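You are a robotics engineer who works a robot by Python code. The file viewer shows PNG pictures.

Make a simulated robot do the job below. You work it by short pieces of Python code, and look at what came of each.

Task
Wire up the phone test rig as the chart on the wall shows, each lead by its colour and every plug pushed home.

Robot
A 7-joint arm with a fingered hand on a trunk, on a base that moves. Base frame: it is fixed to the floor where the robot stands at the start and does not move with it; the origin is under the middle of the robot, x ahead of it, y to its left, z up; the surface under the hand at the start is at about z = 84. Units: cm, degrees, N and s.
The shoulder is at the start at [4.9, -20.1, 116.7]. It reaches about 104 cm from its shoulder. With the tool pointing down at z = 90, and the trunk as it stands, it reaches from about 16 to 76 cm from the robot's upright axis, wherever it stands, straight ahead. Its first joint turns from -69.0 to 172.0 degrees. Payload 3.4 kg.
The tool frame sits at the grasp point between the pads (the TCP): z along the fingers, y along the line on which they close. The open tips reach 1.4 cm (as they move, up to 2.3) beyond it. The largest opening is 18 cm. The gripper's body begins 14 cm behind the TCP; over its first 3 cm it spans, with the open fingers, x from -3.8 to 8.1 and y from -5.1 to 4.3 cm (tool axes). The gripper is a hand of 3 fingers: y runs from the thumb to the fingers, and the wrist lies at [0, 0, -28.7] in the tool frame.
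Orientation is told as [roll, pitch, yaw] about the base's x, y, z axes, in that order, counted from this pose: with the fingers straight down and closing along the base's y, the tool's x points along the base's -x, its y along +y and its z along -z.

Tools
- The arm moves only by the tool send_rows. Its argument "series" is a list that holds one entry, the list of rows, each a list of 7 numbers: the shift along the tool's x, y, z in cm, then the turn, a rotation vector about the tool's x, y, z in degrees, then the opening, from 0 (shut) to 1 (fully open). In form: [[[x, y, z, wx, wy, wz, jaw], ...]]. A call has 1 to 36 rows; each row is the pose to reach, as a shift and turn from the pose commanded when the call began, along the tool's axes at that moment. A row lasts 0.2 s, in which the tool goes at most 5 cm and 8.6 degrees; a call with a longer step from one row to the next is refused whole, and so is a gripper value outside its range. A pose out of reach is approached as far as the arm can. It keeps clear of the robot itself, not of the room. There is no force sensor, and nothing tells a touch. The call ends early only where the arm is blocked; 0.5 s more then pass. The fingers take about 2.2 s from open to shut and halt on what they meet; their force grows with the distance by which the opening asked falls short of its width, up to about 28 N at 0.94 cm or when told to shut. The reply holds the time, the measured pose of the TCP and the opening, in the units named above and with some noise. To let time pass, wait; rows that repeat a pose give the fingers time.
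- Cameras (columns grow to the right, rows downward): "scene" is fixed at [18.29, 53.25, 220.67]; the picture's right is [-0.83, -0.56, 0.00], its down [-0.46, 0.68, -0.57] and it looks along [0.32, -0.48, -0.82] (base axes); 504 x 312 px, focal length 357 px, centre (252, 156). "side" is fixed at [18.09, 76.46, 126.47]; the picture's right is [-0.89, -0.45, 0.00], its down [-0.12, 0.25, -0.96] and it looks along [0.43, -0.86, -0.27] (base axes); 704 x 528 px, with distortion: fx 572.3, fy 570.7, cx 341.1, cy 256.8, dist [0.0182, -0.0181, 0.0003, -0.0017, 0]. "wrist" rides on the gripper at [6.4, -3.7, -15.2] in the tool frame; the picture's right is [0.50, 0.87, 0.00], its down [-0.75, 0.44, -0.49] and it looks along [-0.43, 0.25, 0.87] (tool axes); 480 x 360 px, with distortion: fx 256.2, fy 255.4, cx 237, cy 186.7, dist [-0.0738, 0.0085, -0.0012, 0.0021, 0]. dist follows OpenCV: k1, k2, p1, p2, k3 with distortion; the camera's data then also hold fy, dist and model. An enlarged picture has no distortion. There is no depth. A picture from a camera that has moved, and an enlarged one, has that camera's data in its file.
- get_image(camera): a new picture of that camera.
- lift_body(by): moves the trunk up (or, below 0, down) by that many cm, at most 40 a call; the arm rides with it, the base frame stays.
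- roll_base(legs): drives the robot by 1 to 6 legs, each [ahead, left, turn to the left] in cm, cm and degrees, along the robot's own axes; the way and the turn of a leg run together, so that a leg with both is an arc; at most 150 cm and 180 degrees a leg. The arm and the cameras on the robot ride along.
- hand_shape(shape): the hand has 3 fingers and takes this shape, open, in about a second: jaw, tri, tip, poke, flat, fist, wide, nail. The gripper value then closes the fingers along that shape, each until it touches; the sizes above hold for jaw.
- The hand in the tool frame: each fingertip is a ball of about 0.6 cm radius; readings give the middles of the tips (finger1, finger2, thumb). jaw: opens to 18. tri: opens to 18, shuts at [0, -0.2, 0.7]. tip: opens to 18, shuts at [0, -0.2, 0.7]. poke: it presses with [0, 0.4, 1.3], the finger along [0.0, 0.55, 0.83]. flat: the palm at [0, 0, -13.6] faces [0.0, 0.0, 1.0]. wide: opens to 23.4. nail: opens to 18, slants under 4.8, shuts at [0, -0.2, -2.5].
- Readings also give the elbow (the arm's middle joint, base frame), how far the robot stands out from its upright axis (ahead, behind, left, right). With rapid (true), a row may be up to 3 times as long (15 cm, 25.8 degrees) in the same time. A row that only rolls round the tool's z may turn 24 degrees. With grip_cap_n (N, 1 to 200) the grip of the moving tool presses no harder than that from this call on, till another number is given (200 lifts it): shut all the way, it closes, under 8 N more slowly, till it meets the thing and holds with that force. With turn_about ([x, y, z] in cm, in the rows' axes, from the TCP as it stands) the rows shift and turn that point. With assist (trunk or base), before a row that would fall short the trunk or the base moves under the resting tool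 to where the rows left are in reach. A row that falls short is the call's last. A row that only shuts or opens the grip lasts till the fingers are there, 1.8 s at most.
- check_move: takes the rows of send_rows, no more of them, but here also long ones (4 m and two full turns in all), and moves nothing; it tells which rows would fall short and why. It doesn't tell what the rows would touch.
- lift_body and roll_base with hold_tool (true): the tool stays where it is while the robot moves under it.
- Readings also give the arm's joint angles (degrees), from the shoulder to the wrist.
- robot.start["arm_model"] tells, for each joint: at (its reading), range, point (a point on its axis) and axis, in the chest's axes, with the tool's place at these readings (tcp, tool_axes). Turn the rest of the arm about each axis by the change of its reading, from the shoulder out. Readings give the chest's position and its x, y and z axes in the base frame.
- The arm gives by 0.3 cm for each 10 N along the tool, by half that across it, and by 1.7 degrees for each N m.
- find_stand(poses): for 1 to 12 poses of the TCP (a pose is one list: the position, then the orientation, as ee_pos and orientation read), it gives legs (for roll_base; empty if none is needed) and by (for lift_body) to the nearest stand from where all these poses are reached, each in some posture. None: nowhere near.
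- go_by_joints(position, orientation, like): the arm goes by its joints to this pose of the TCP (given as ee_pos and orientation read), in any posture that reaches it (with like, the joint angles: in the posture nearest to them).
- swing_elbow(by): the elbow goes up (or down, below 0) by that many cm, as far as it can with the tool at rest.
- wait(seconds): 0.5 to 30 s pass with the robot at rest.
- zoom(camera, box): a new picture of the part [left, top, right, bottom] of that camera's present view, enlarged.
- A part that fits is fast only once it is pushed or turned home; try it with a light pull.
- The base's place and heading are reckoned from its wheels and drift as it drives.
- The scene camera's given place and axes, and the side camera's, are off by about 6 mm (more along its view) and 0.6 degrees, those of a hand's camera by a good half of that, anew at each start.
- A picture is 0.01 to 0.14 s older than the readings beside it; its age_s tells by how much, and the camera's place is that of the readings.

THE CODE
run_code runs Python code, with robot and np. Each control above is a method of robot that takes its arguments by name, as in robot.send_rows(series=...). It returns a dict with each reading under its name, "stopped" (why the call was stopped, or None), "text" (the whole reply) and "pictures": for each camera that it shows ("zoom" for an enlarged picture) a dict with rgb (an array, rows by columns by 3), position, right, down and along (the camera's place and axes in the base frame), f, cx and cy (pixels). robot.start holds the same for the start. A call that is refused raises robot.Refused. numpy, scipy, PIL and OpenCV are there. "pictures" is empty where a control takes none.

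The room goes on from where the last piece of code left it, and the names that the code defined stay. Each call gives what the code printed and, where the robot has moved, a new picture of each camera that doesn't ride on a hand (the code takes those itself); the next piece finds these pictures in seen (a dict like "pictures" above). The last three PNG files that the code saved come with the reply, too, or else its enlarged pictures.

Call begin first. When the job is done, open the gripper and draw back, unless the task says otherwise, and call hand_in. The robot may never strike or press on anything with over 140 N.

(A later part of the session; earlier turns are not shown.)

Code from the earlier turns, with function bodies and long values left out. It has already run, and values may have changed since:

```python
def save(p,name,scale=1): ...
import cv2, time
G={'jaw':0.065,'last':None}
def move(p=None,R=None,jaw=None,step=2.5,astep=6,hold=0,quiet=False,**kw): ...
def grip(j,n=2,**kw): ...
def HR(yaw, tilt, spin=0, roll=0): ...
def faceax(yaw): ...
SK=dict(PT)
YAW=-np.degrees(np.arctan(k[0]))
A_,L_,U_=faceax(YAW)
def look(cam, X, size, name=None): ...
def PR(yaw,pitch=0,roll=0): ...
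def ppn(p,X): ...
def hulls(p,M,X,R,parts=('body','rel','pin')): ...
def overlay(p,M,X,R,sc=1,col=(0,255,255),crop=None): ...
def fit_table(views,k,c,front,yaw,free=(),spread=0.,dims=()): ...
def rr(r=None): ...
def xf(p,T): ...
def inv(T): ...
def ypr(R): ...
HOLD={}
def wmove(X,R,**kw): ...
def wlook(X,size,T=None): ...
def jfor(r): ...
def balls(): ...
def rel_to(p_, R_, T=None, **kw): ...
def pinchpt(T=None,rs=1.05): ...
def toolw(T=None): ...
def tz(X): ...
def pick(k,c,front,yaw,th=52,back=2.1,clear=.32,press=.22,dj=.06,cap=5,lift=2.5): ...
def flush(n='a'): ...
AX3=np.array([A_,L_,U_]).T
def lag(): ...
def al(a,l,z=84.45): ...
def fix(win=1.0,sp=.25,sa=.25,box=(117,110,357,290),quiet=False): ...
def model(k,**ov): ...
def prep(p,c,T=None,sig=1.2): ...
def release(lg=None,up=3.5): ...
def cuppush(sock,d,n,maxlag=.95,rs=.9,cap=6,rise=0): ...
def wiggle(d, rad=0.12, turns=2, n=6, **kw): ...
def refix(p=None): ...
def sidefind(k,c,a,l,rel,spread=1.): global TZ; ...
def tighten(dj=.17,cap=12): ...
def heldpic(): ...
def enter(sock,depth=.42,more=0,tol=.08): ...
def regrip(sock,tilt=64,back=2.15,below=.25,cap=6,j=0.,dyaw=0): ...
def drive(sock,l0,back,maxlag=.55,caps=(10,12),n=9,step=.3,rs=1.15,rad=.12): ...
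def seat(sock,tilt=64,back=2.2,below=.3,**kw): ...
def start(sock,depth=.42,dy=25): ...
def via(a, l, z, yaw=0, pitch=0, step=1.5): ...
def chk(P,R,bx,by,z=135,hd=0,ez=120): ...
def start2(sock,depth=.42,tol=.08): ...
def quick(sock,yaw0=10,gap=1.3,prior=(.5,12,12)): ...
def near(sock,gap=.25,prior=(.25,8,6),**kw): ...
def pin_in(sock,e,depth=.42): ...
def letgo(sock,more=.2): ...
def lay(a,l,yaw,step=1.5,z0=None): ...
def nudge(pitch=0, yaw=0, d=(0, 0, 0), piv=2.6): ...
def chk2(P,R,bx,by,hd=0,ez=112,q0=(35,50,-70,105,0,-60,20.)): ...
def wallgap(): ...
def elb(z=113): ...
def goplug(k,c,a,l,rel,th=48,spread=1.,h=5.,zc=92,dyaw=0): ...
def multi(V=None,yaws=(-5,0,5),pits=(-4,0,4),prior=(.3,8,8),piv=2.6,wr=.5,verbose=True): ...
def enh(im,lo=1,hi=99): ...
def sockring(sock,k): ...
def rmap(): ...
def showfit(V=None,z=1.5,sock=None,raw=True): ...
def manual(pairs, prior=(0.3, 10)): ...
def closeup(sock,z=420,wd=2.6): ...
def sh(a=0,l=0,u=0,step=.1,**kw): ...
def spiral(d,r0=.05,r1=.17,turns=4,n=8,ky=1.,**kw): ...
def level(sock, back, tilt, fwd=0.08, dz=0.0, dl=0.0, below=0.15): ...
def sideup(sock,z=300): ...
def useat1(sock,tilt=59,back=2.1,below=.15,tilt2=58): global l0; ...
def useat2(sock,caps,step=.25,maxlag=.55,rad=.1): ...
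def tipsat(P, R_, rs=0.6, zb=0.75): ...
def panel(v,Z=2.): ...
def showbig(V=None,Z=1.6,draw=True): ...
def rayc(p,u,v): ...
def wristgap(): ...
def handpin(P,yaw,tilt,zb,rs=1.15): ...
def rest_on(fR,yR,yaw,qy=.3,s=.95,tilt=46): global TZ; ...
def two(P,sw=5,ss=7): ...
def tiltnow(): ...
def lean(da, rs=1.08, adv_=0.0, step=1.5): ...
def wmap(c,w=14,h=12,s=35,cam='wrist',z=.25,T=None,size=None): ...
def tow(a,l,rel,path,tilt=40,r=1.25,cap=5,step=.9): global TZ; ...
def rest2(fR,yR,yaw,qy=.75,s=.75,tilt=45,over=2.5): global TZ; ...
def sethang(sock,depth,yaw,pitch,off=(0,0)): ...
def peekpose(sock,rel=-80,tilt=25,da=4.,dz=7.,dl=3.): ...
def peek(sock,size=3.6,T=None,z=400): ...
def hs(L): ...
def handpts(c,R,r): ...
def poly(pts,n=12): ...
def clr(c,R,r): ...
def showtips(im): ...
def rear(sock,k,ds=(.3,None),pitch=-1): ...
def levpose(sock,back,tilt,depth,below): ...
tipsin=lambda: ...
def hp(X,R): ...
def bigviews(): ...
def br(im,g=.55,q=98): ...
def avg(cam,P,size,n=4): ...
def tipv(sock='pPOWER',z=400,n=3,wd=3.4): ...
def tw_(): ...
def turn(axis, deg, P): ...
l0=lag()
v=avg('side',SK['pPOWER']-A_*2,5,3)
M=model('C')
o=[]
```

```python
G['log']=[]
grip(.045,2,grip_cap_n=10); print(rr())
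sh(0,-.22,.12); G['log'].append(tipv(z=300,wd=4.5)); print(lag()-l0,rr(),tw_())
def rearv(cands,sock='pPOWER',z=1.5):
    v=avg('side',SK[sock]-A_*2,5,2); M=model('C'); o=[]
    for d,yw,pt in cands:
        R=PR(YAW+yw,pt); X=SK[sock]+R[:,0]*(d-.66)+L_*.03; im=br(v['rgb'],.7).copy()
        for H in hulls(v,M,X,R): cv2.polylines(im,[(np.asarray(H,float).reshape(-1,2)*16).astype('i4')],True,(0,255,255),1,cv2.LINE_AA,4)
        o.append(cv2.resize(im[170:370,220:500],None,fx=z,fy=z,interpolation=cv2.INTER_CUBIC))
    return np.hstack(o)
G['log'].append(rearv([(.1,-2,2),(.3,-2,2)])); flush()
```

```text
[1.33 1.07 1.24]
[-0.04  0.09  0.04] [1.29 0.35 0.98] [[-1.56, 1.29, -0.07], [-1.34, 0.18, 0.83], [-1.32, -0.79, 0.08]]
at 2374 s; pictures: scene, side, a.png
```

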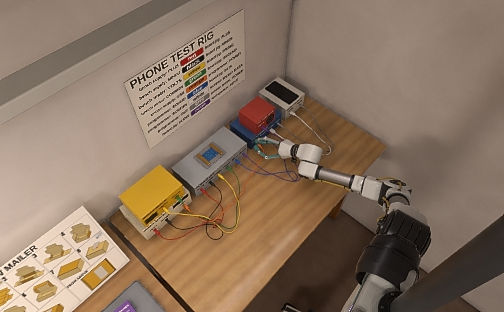

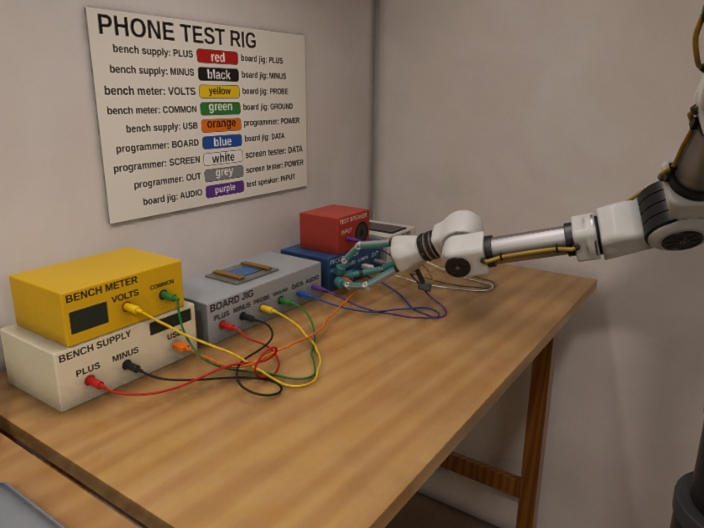

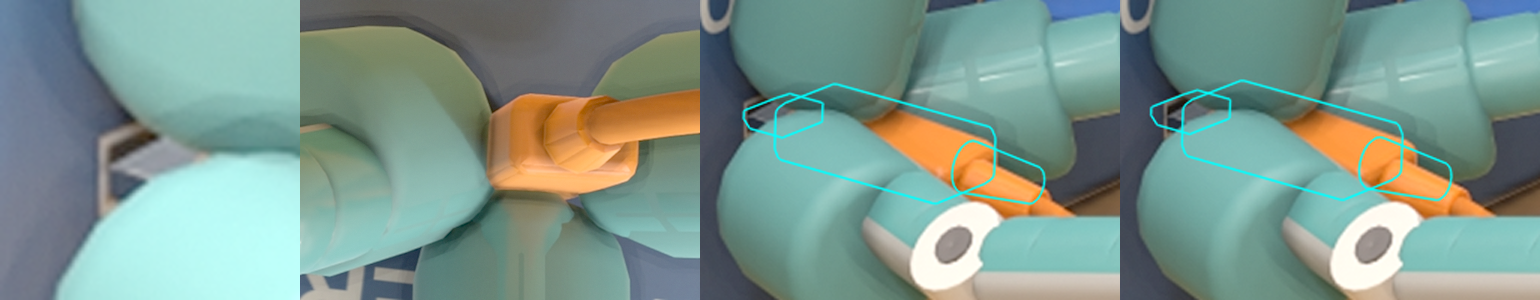

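```python
G['log']=[]
sh(.15,0,-.05); G['log'].append(tipv(z=260,wd=4.5)); print(lag()-l0,rr(),tw_())
sh(.03,0.03,-.2); G['log'].append(tipv(z=260,wd=4.5)); print(lag()-l0,rr(),tw_())
G['log'].append(rearv([(.1,-4,14),(.25,-4,14)])); flush()
```

```text
[-0.13  0.04  0.06] [1.32 0.64 0.98] [[-1.53, 1.23, -0.18], [-1.05, 0.13, 1.02], [-1.27, -0.84, 0.06]]
[-0.11  0.03  0.1 ] [1.36 0.64 0.98] [[-1.54, 1.25, -0.4], [-1.0, 0.15, 0.86], [-1.22, -0.82, -0.11]]
at 2375 s; pictures: scene, side, a.png
```

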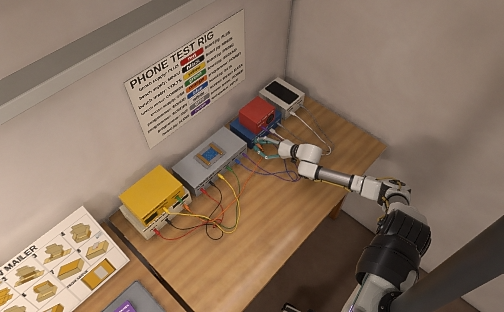

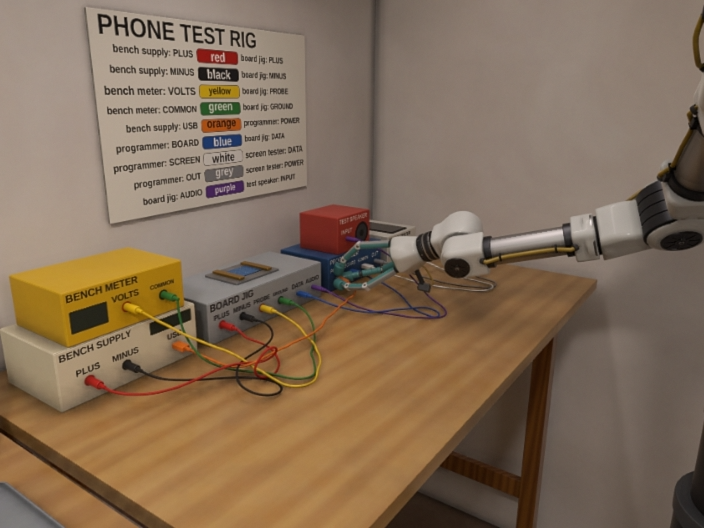

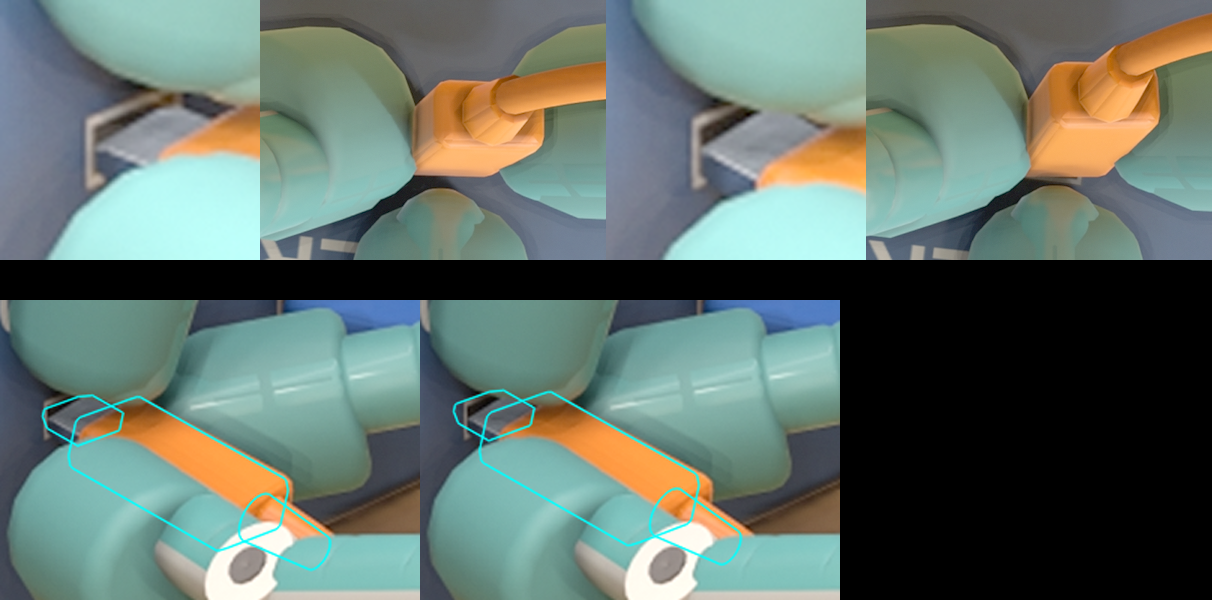

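```python
G['log']=[]
sh(-.08,0,.18); lean(3,rs=1.1); G['log'].append(tipv(z=260,wd=4.5)); print(lag()-l0,rr(),tw_(),tiltnow())
flush()
```

```text
[-0.06  0.13 -0.05] [1.29 0.64 1.05] [[-1.53, 1.28, -0.38], [-1.09, 0.25, 0.91], [-1.27, -0.78, -0.11]] 67.50425703253617
at 2377 s; pictures: scene, side, a.png
```

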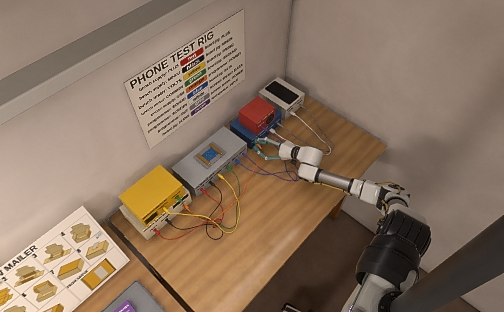

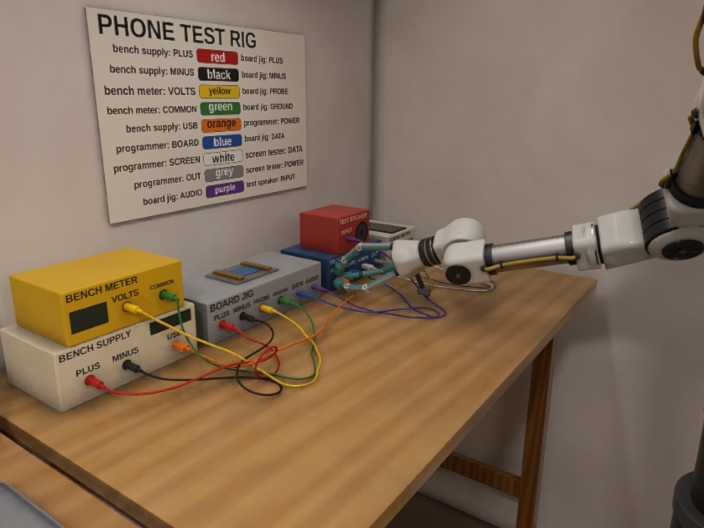

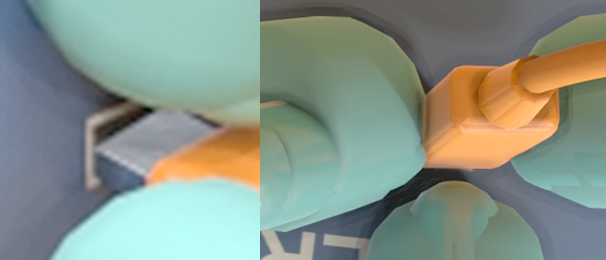

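```python
G['log']=[]
turn(A_,8,SK['pPOWER']); sh(0,0,.12); G['log'].append(tipv(z=300,wd=4.5)); print(lag()-l0,rr(),tw_(),tiltnow())
c_,R_=toolw(G['Tn']); print(clr(c_,R_,1.1),'cam',c_+R_@np.array([6.4,-3.7,-15.2]))
flush()
```

```text
[-0.08  0.04  0.01] [1.35 0.64 1.05] [[-1.52, 1.28, -0.09], [-1.11, 0.03, 1.11], [-1.29, -0.85, -0.03]] 68.91112234612586
{'aud': 4.7, 'purL': 4.9, 'blC': 9.5, 'blL': 3.4, 'blA': -0.1, 'blR': 0.1, 'purR': -1.3, 'panel': -0.3} cam [ 55.28 -32.57  86.26]
at 2380 s; pictures: scene, side, a.png
```

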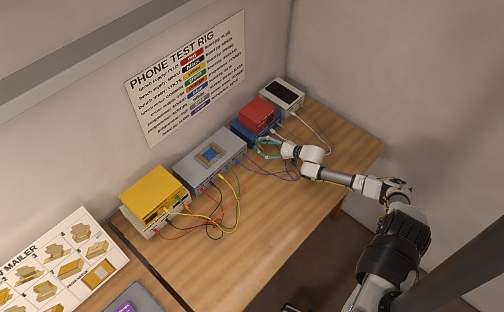

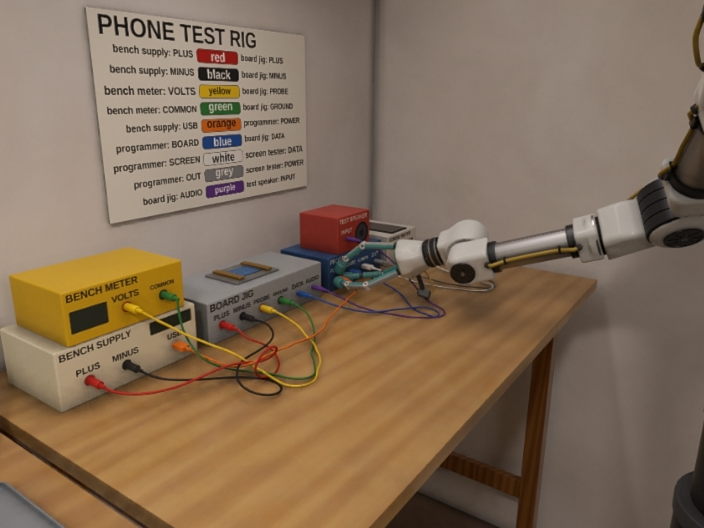

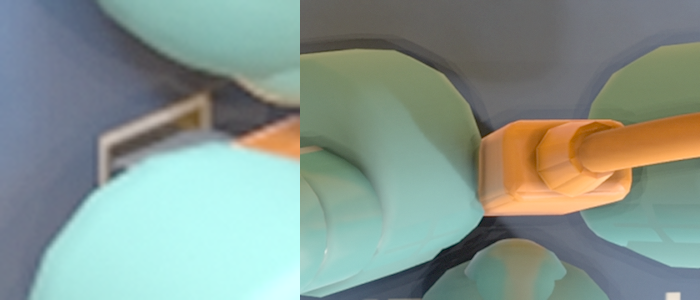

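```python
G['log']=[]
wiggle(.18,rad=.04,turns=1); G['log'].append(tipv(z=300,wd=4.5)); print(lag()-l0,rr(),tw_())
G['log'].append(rearv([(.1,-3,1),(.25,-3,1)])); flush()
```

```text
[-0.14  0.09  0.03] [1.35 0.64 1.05] [[-1.39, 1.33, -0.06], [-0.99, 0.08, 1.14], [-1.16, -0.8, -0.01]]
at 2381 s; pictures: scene, side, a.png
```

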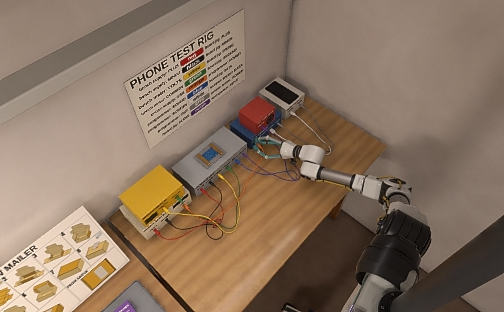

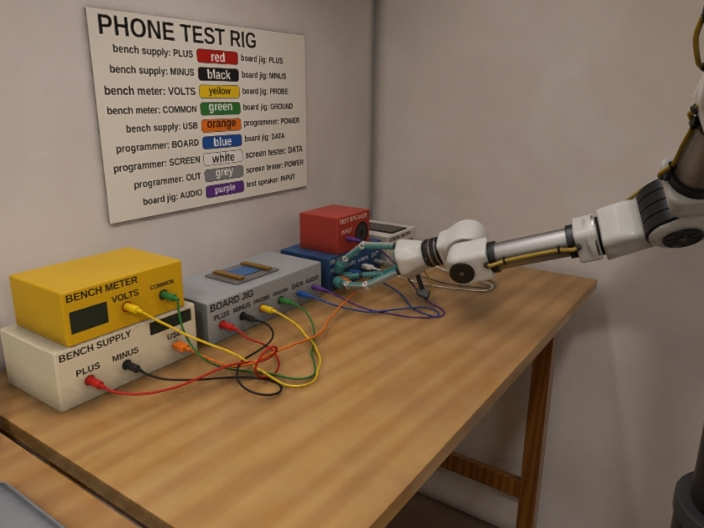

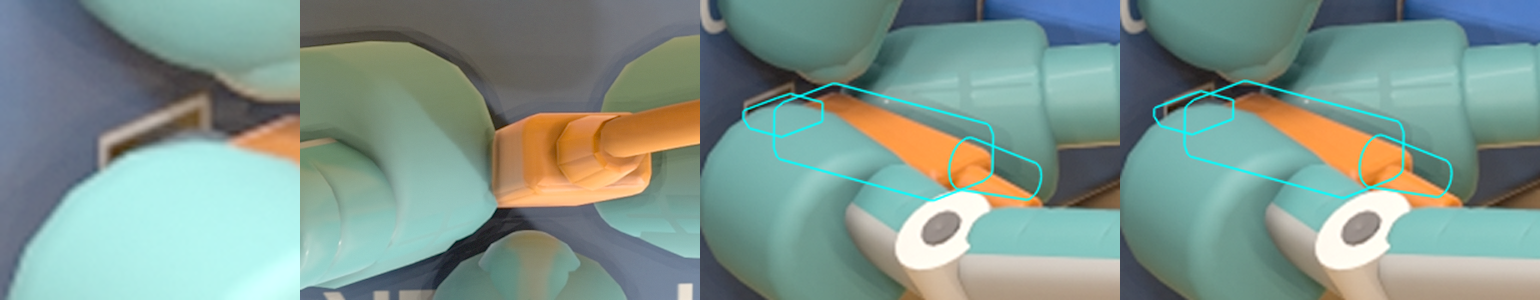

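```python
G['log']=[]
sh(-.22,0,0); G['log'].append(tipv(z=400,wd=4.5)[:,:400]); print(lag()-l0,rr(),tw_())
sh(0,0,.08); G['log'].append(tipv(z=400,wd=4.5)); print(lag()-l0,rr(),tw_())
flush()
```

```text
[0.04 0.08 0.05] [1.35 0.64 1.05] [[-1.43, 1.32, -0.04], [-1.03, 0.07, 1.16], [-1.2, -0.8, 0.01]]
[-0.01  0.04  0.03] [1.35 0.64 1.05] [[-1.48, 1.28, 0.02], [-1.08, 0.03, 1.22], [-1.25, -0.85, 0.07]]
at 2382 s; pictures: scene, side, a.png
```

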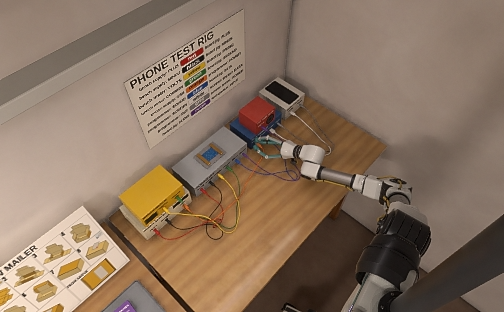

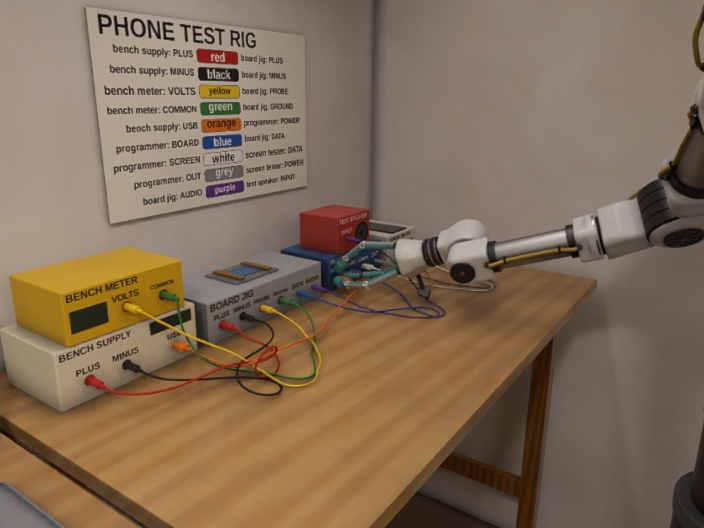

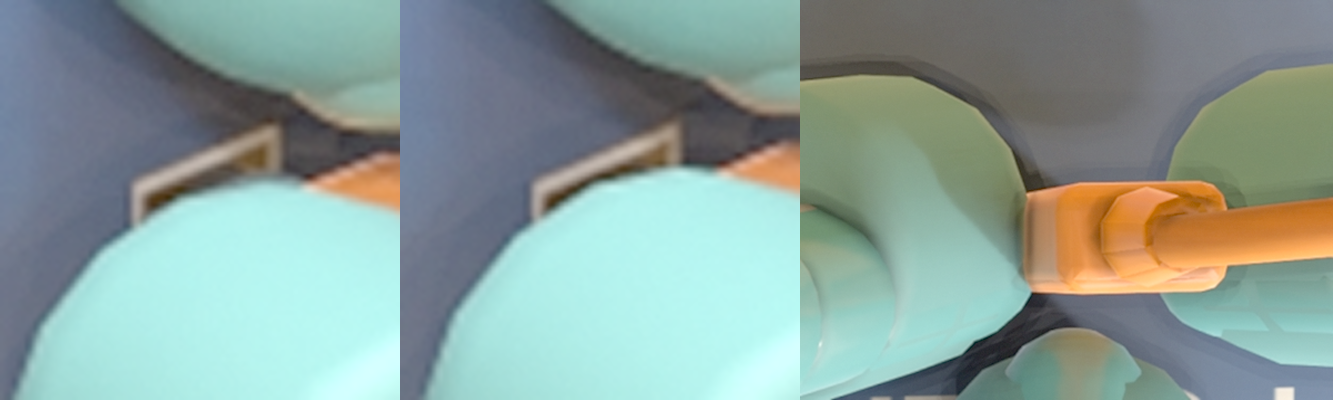

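```python
G['log']=[]
sh(0,0,.08); G['log'].append(tipv(z=400,wd=4.5)[:,:400]); print(lag()-l0,rr(),tw_())
sh(.2,0,0); G['log'].append(tipv(z=400,wd=4.5)); print(lag()-l0,rr(),tw_())
flush()
```

```text
[-0.02  0.03 -0.02] [1.35 0.64 1.05] [[-1.49, 1.27, 0.05], [-1.09, 0.02, 1.25], [-1.26, -0.86, 0.1]]
[-0.16  0.04 -0.08] [1.35 0.64 1.05] [[-1.43, 1.28, -0.01], [-1.03, 0.03, 1.19], [-1.2, -0.84, 0.04]]
at 2383 s; pictures: scene, side, a.png
```

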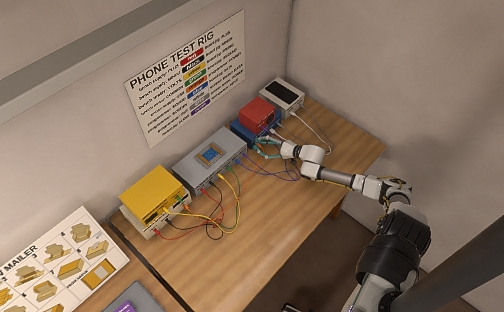

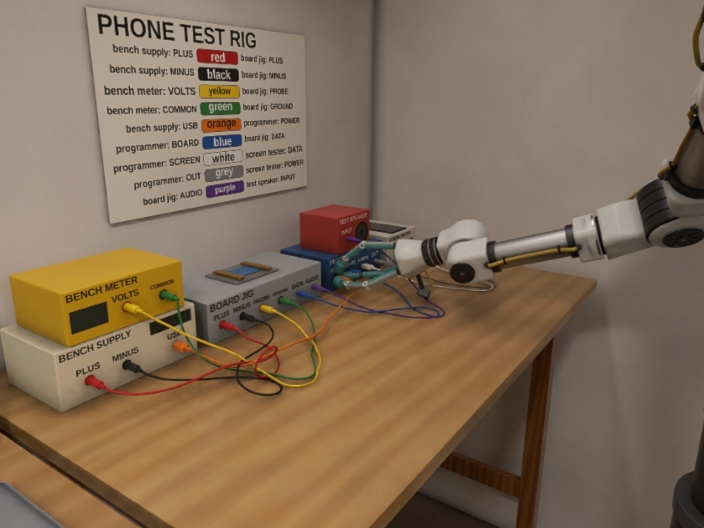

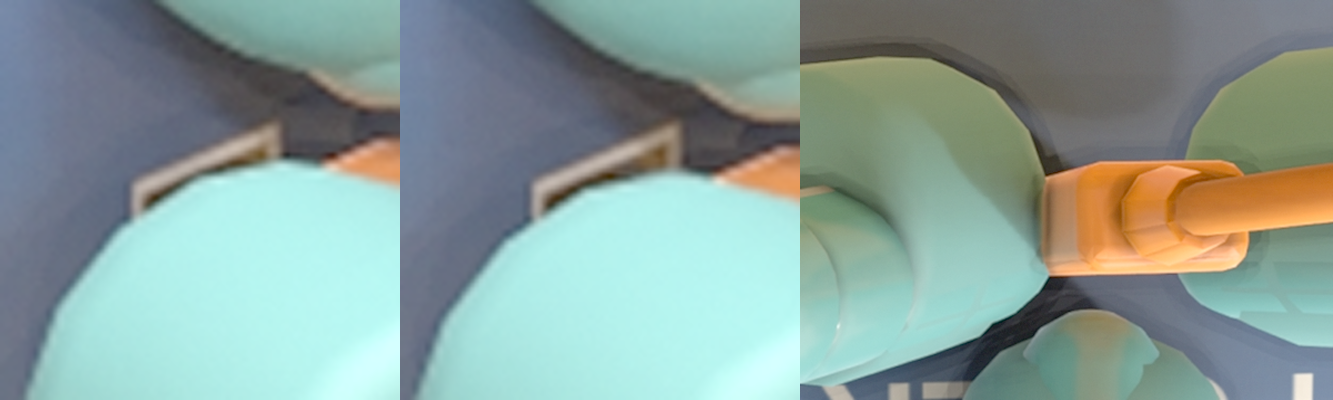

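```python
G['log']=[]
sh(-1.2,.2,0,step=.25)
G['Tn']=fix(quiet=True)[0]; c_,R_=toolw(G['Tn'])
rel_to(c_-A_*2.5+L_*1.5+U_*.3,HR(YAW-2,55,-30),step=.4,astep=2.5); G['Tn']=fix(quiet=True)[0]; print(rr(),tw_())
save(two(pinchpt(),6,9),'a.png')
```

```text
[1.35 0.64 1.05] [[-4.95, 2.93, 0.18], [-4.55, 1.6, 1.29], [-5.2, 0.81, 0.26]]
at 2388 s; pictures: scene, side, a.png
```

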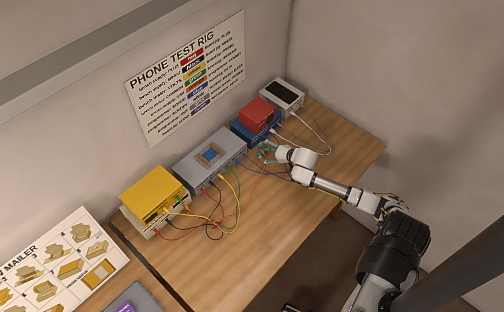

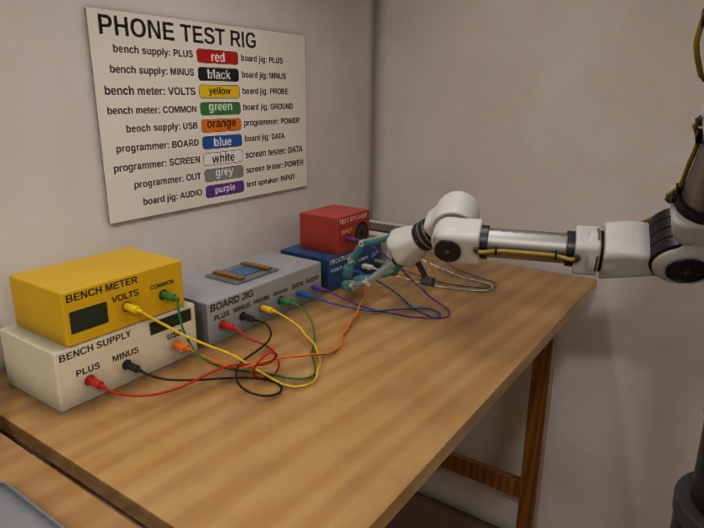

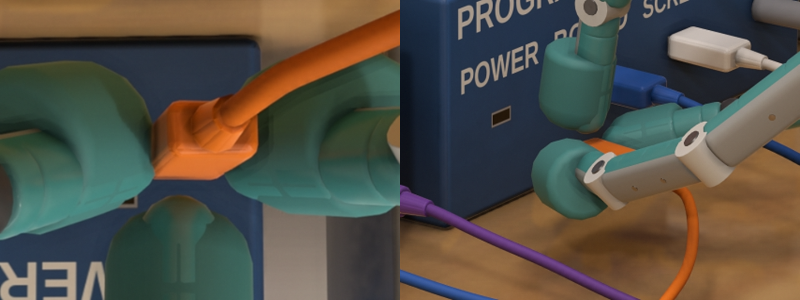

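```python
a=avg('side',SK['pPOWER'],3,8); u,v=ppn(a,SK['pPOWER'][None])[0]; s=a['f']/((SK['pPOWER']-a['position'])@a['along']); w_=int(s*.6)
A1=cv2.resize(br(a['rgb'][int(v)-w_:int(v)+w_,int(u)-w_:int(u)+w_]),(480,480),interpolation=cv2.INTER_CUBIC)
G['log']=[A1,br(wmap((64,-16),w=30,h=24,s=22,cam='side',size=36),.8)]; flush()
print(G['last']['elbow'],G['T'], toolw(G['Tn'])[0]-(G['T'][0]@G['p']+G['T'][1]))
```

```text
[9.75, -21.55, 104.67] (array([[ 1.  ,  0.01,  0.  ],
       [-0.01,  1.  , -0.  ],
       [-0.  ,  0.  ,  1.  ]]), array([-0.23,  0.27, -0.21])) [-0.06 -0.03  0.05]
at 2388 s; pictures: a.png
```

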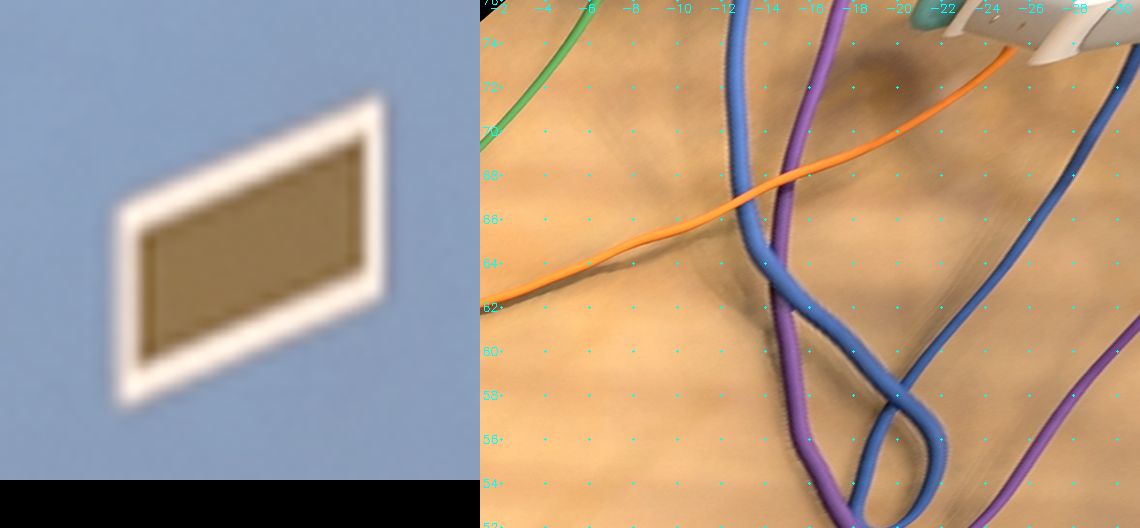

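```python
G['log']=[]; G['Tn']=G['T']
P=al(68.1,-19.1)
wmove(*handpin(al(71,-18.5),YAW-18,58,3.0,rs=1.2),step=.8,astep=3,quiet=True)
wmove(*handpin(P,YAW-33,60,1.6,rs=1.2),step=.6,astep=3,quiet=True); print(rr(),balls(),G['last']['elbow'],wristgap())
c_,R_=toolw(G['T']); print('cam',c_+R_@np.array([6.4,-3.7,-15.2]))
G['log'].append(two(pinchpt(),7,12)); flush()
```

```text
[1.35 0.64 1.05] [1.24 2.4  1.32] [10.69, -4.2, 96.66] wrist l -5.4, most right y -31.4 (wall at wrist -70.9), elbow gap 51.9
cam [ 52.48 -26.52  90.75]
at 2392 s; pictures: scene, side, a.png
```

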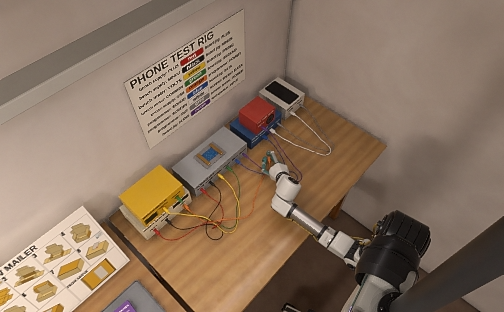

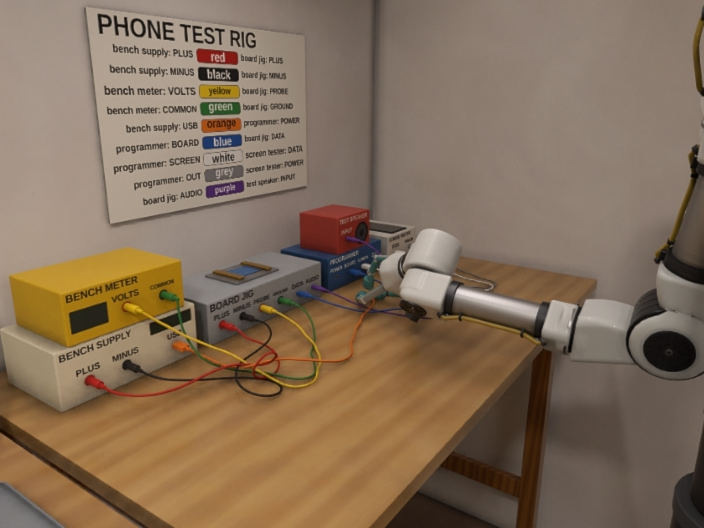

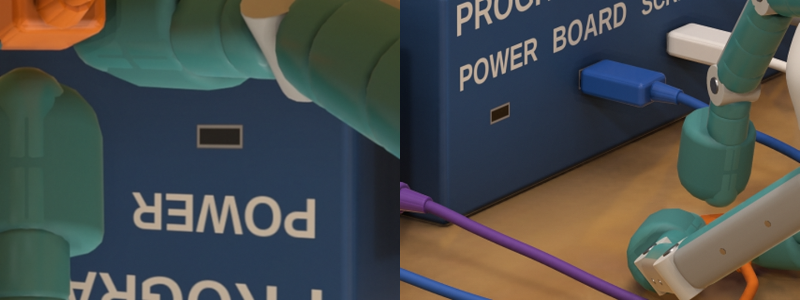

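```python
G['log']=[]
elb(103)
wmove(*handpin(P,YAW-33,53,1.3,rs=1.2),step=.3,astep=2,quiet=True)
wmove(*handpin(P,YAW-33,50,.62,rs=1.2),step=.15,astep=1.5,quiet=True); print(rr(),balls())
Pw=P.copy(); Pw[2]=tz(P)+.5
G['log'].append(two(Pw,7,12))
grip(jfor(1.75),2,grip_cap_n=200); print(rr(),balls()); G['log'].append(two(Pw,7,12)); flush()
```

```text
[1.35 0.64 1.05] [0.52 1.6  0.62]
[1.37 0.72 1.18] [0.6  1.66 0.59]
at 2397 s; pictures: scene, side, a.png
```

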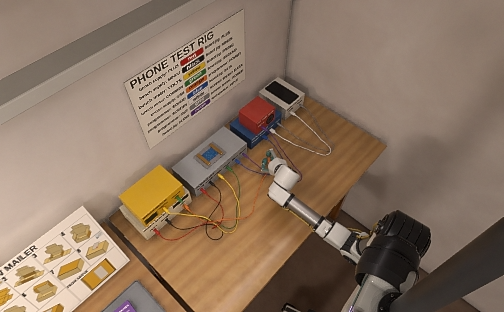

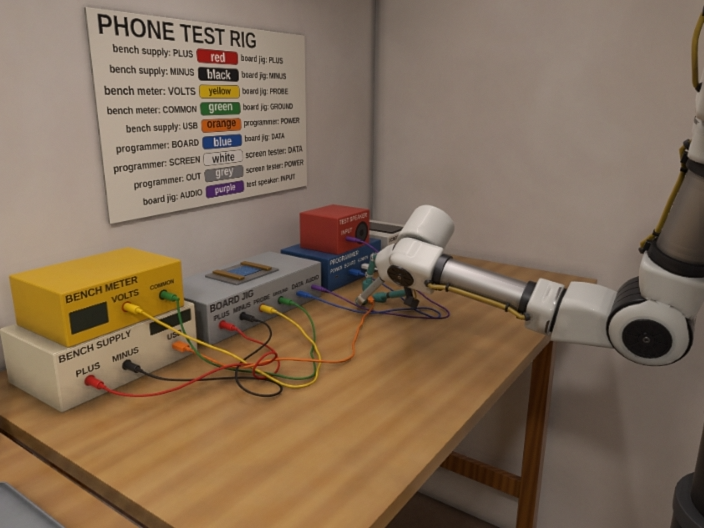

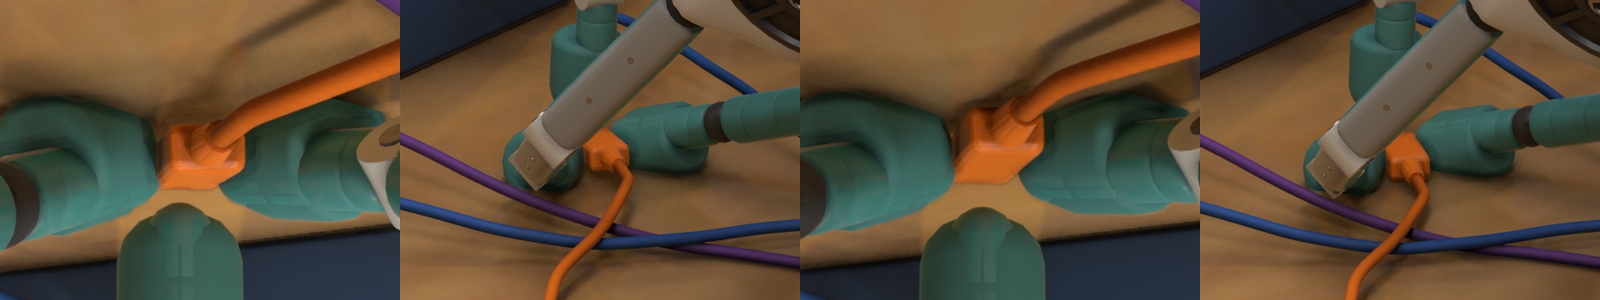

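```python
G['log']=[]
move(G['p']+[0,0,.2],step=.1,quiet=True); grip(jfor(1.85),3,grip_cap_n=200); print(rr(),balls()); G['log'].append(two(Pw,7,12))
move(G['p']+[0,0,3],step=.6,quiet=True); print(rr(),balls()); G['log'].append(two(Pw,7,12)); flush()
```

```text
[1.88 1.83 1.74] [0.56 2.72 0.59]
[1.95 1.83 1.86] [3.35 5.55 3.4 ]
at 2401 s; pictures: scene, side, a.png
```

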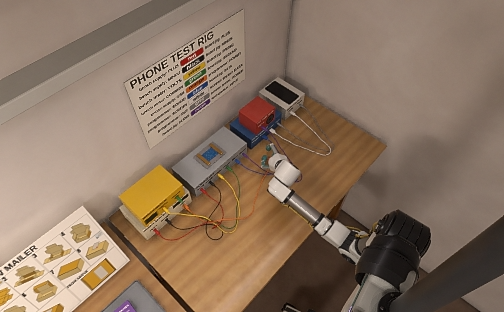

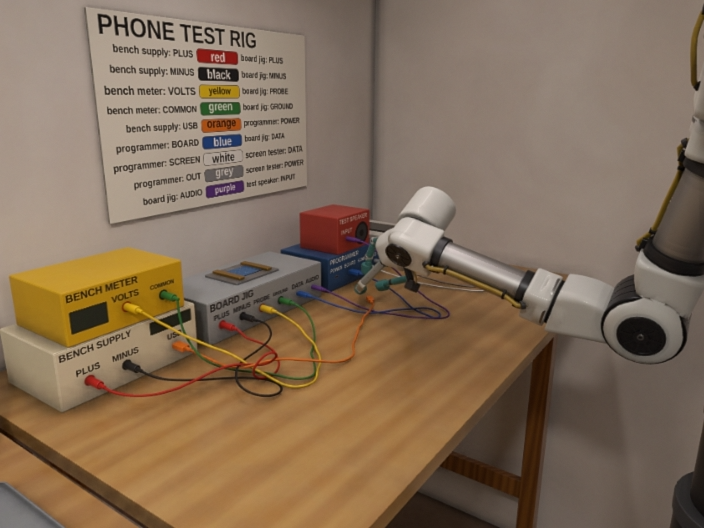

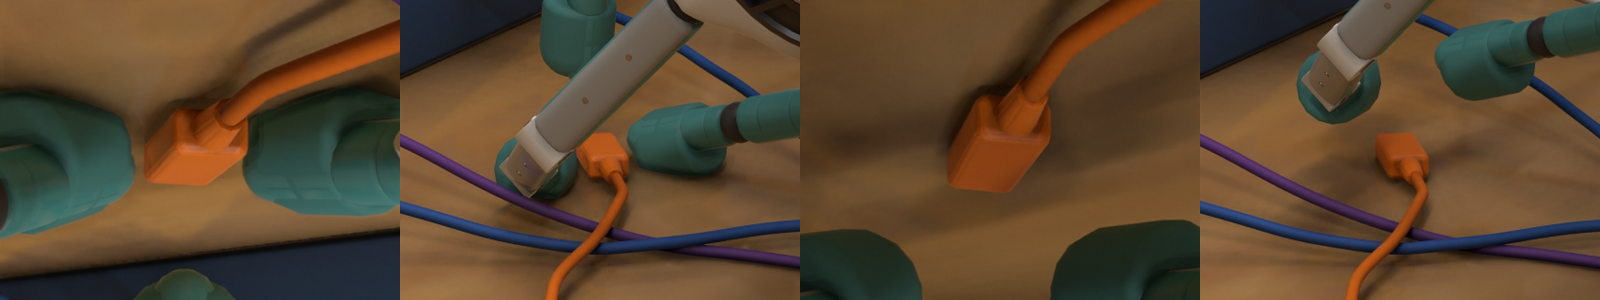

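```python
TZ=tz(P); f=al(68.4,-19.6); f[2]=TZ+.375
T=G['T']; mid=f-faceax(YAW-45)[0]*1.4
V=[wlook(mid,6,T),look('side',mid,8)]
X,yw,R,sc,ex,M=fit_table(V,'C','orange',f,YAW-45,free=('pitch','z','roll'),spread=.5)
print(X@AX3,X[2]-TZ,yw-YAW,ypr(R),sc,ex)
print('axis height at 2.1 back',(X-R[:,0]*2.1)[2]-TZ)
save(hs([overlay(v,M,X,R,1,crop=(520,420)) for v in V]),'a.png'); fO,yO,RO=X.copy(),yw,R.copy()
```

```text
[ 68.8  -19.87  84.21] 0.30615447567903686 -46.50151337870591 [-55.08  -1.63   0.06] 0.9098602975240492 {'pitch': np.float64(-0.08128932554904267), 'z': np.float64(-0.026288244428445094), 'roll': np.float64(0.0014545252525527224)}
axis height at 2.1 back 0.36573466752857087
at 2401 s; pictures: a.png
```

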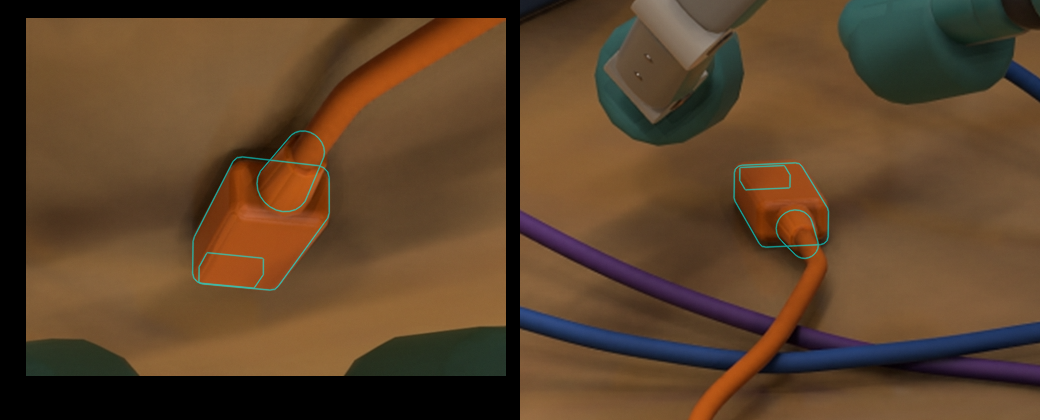

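```python
G['pics']=[]
fO[2]=TZ+.375
pick('C','orange',fO,yO,th=50,back=2.0,press=.3,dj=.1,cap=5,lift=1.5)
print(G['last']['elbow'])
c_,R_=toolw(G['T']); Pp=pinchpt(G['T'],1.3)
G['log']=[two(Pp,5,8)]; G['log']+=G['pics']; flush()
```

```text
centre 0.06 axial -0.61 yaw -0.4 sc 0.92; ez -0.17 down [-0.01 -0.08  0.09] [0.5  2.67 0.5 ] [1.87 1.83 1.69]
closed [1.31 0.93 1.23] lifted [1.12 0.89 1.28]
[17.0, -1.71, 97.37]
at 2410 s; pictures: scene, side, a.png
```

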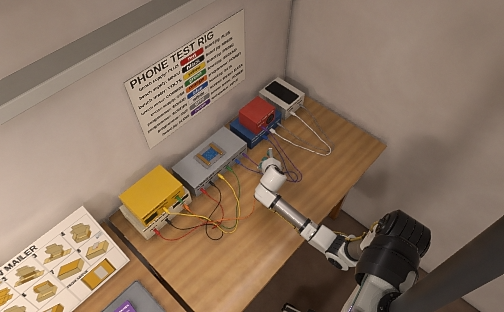

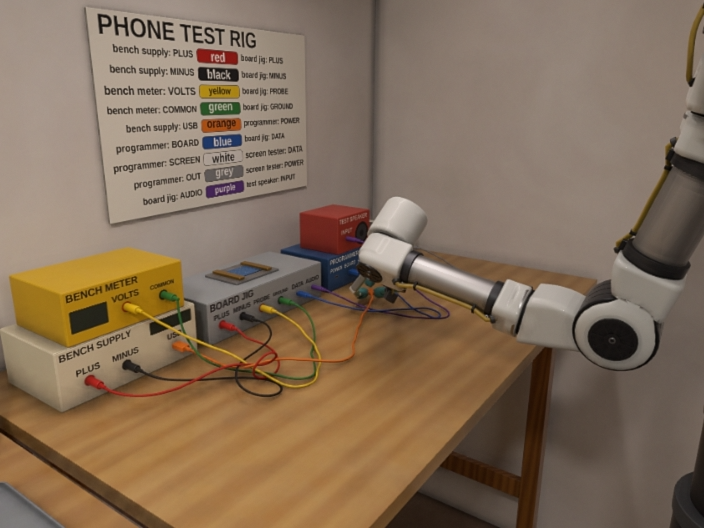

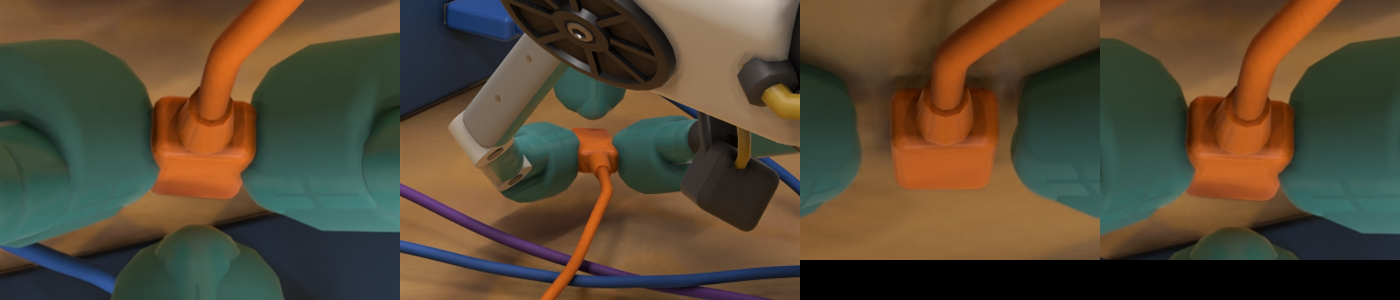

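```python
def views2(sw=4.,ss=5.,usefix=False):
    T=fix(quiet=True)[0] if usefix else G['T']; G['Tn']=T
    Pp=G['T'][0]@(G['p']+G['R']@(HOLD['X']-HOLD['R'][:,0]*1.5))+G['T'][1]
    V=[wlook(Pp,sw,T),look('side',Pp,ss)]; p_,Rt=toolw(T); nudge()
    G['V']=[xf(prep(v,HOLD['c'],T),inv((Rt,p_))) for v in V]; return G['V']
V=views2(); tipsin(); print(ypr(G['plug'][1])-[YAW,0,0])
save(showbig(V,Z=1.6),'a.png')
```

```text
[[-1.85, 1.02, 0.54], [-1.08, -0.02, 1.65], [-1.99, -1.12, 0.43]]
[-46.44   2.6    0.3 ]
at 2410 s; pictures: a.png
```

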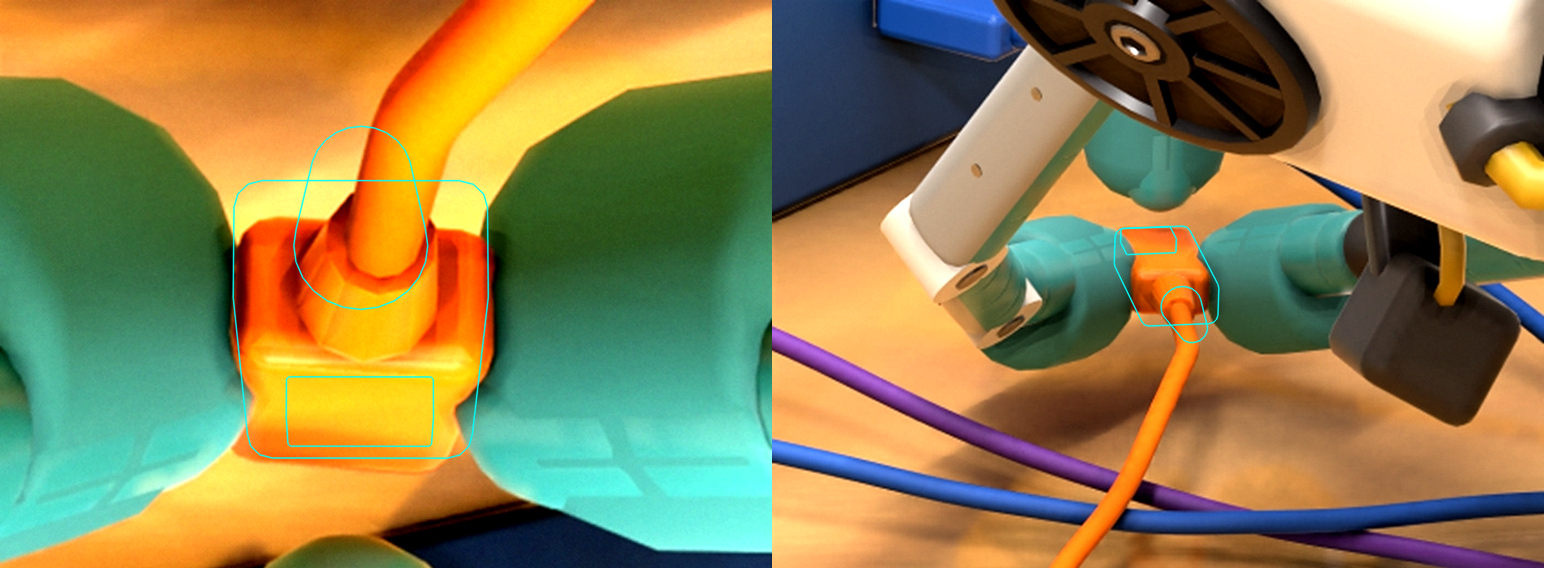

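```python
G['log']=[]
nudge(pitch=-5,piv=0)
PS=al(60.9,-21.5)
wmove(*handpin(al(65,-19.5),YAW-40,50,2.6,rs=1.25),step=.6,astep=3,quiet=True)
wmove(*handpin(PS,YAW-33,50,2.6,rs=1.25),step=.6,astep=3,quiet=True); print(rr(),balls(),G['last']['elbow'])
G['Tn']=G['T']
G['log']=[br(wmap((61,-21.5),w=10,h=10,s=45,cam='wrist',z=.2,size=10),.8),br(wmap((61,-21.5),w=10,h=10,s=45,cam='side',z=.2),.8)]
Pw=PS.copy(); Pw[2]=tz(PS)+1.3; G['log'].append(two(Pw,7,12)); flush()
```

```text
[1.23 0.89 1.28] [2.48 3.73 2.47] [6.32, -6.68, 97.04]
at 2415 s; pictures: scene, side, a.png
```

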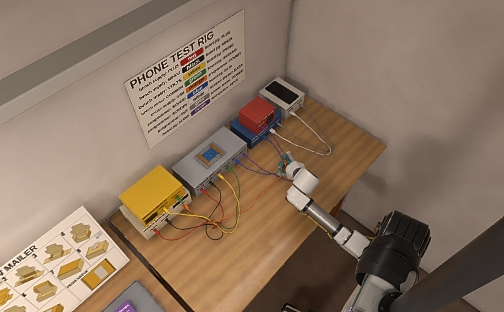

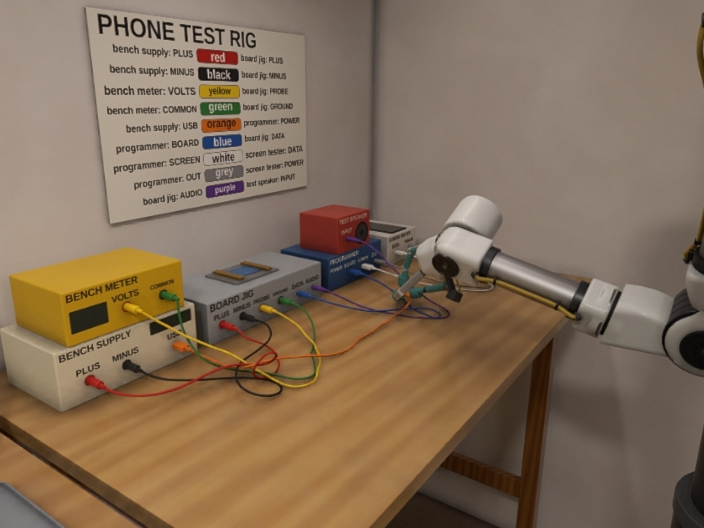

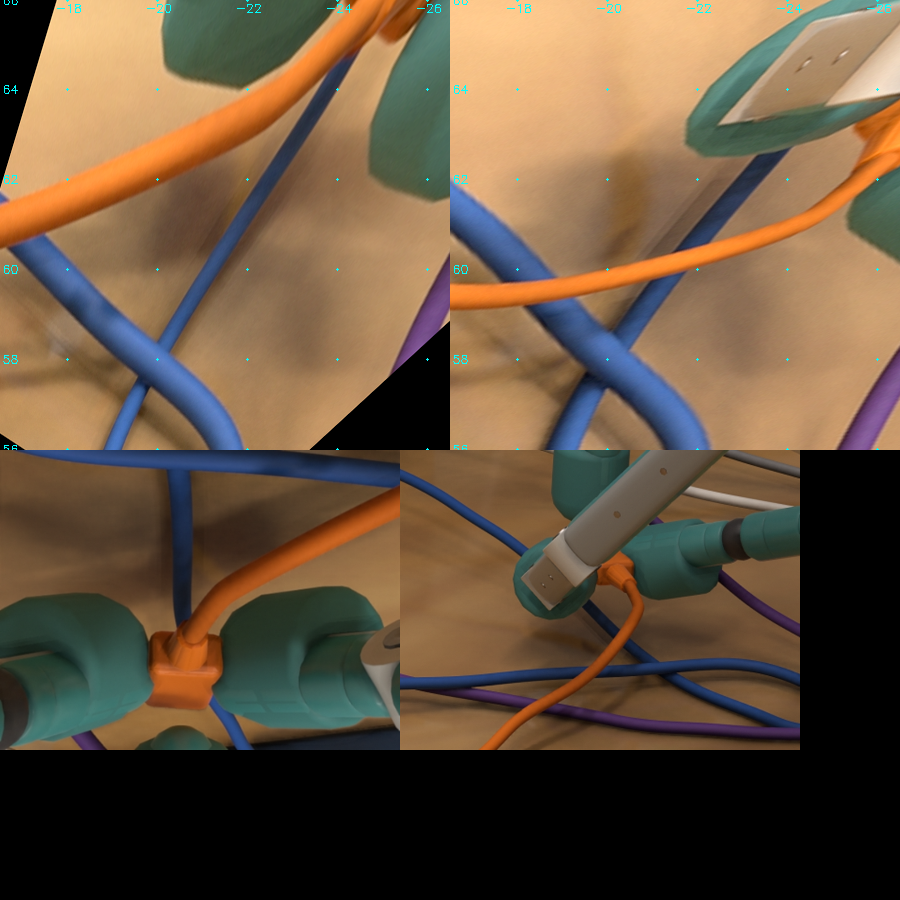

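```python
G['log']=[]
PS=al(60.85,-21.58); Pw=PS.copy(); Pw[2]=tz(PS)+.8
wmove(*handpin(PS,YAW-33,50,1.3,rs=1.3),step=.25,quiet=True); print(rr(),balls()); G['log'].append(two(Pw,5,8))
wmove(*handpin(PS,YAW-33,50,.75,rs=1.3),step=.12,quiet=True); print(rr(),balls()); G['log'].append(two(Pw,5,8))
flush()
```

```text
[1.23 0.89 1.28] [1.28 2.53 1.27]
[1.25 0.89 1.02] [0.63 1.87 0.67]
at 2421 s; pictures: scene, side, a.png
```

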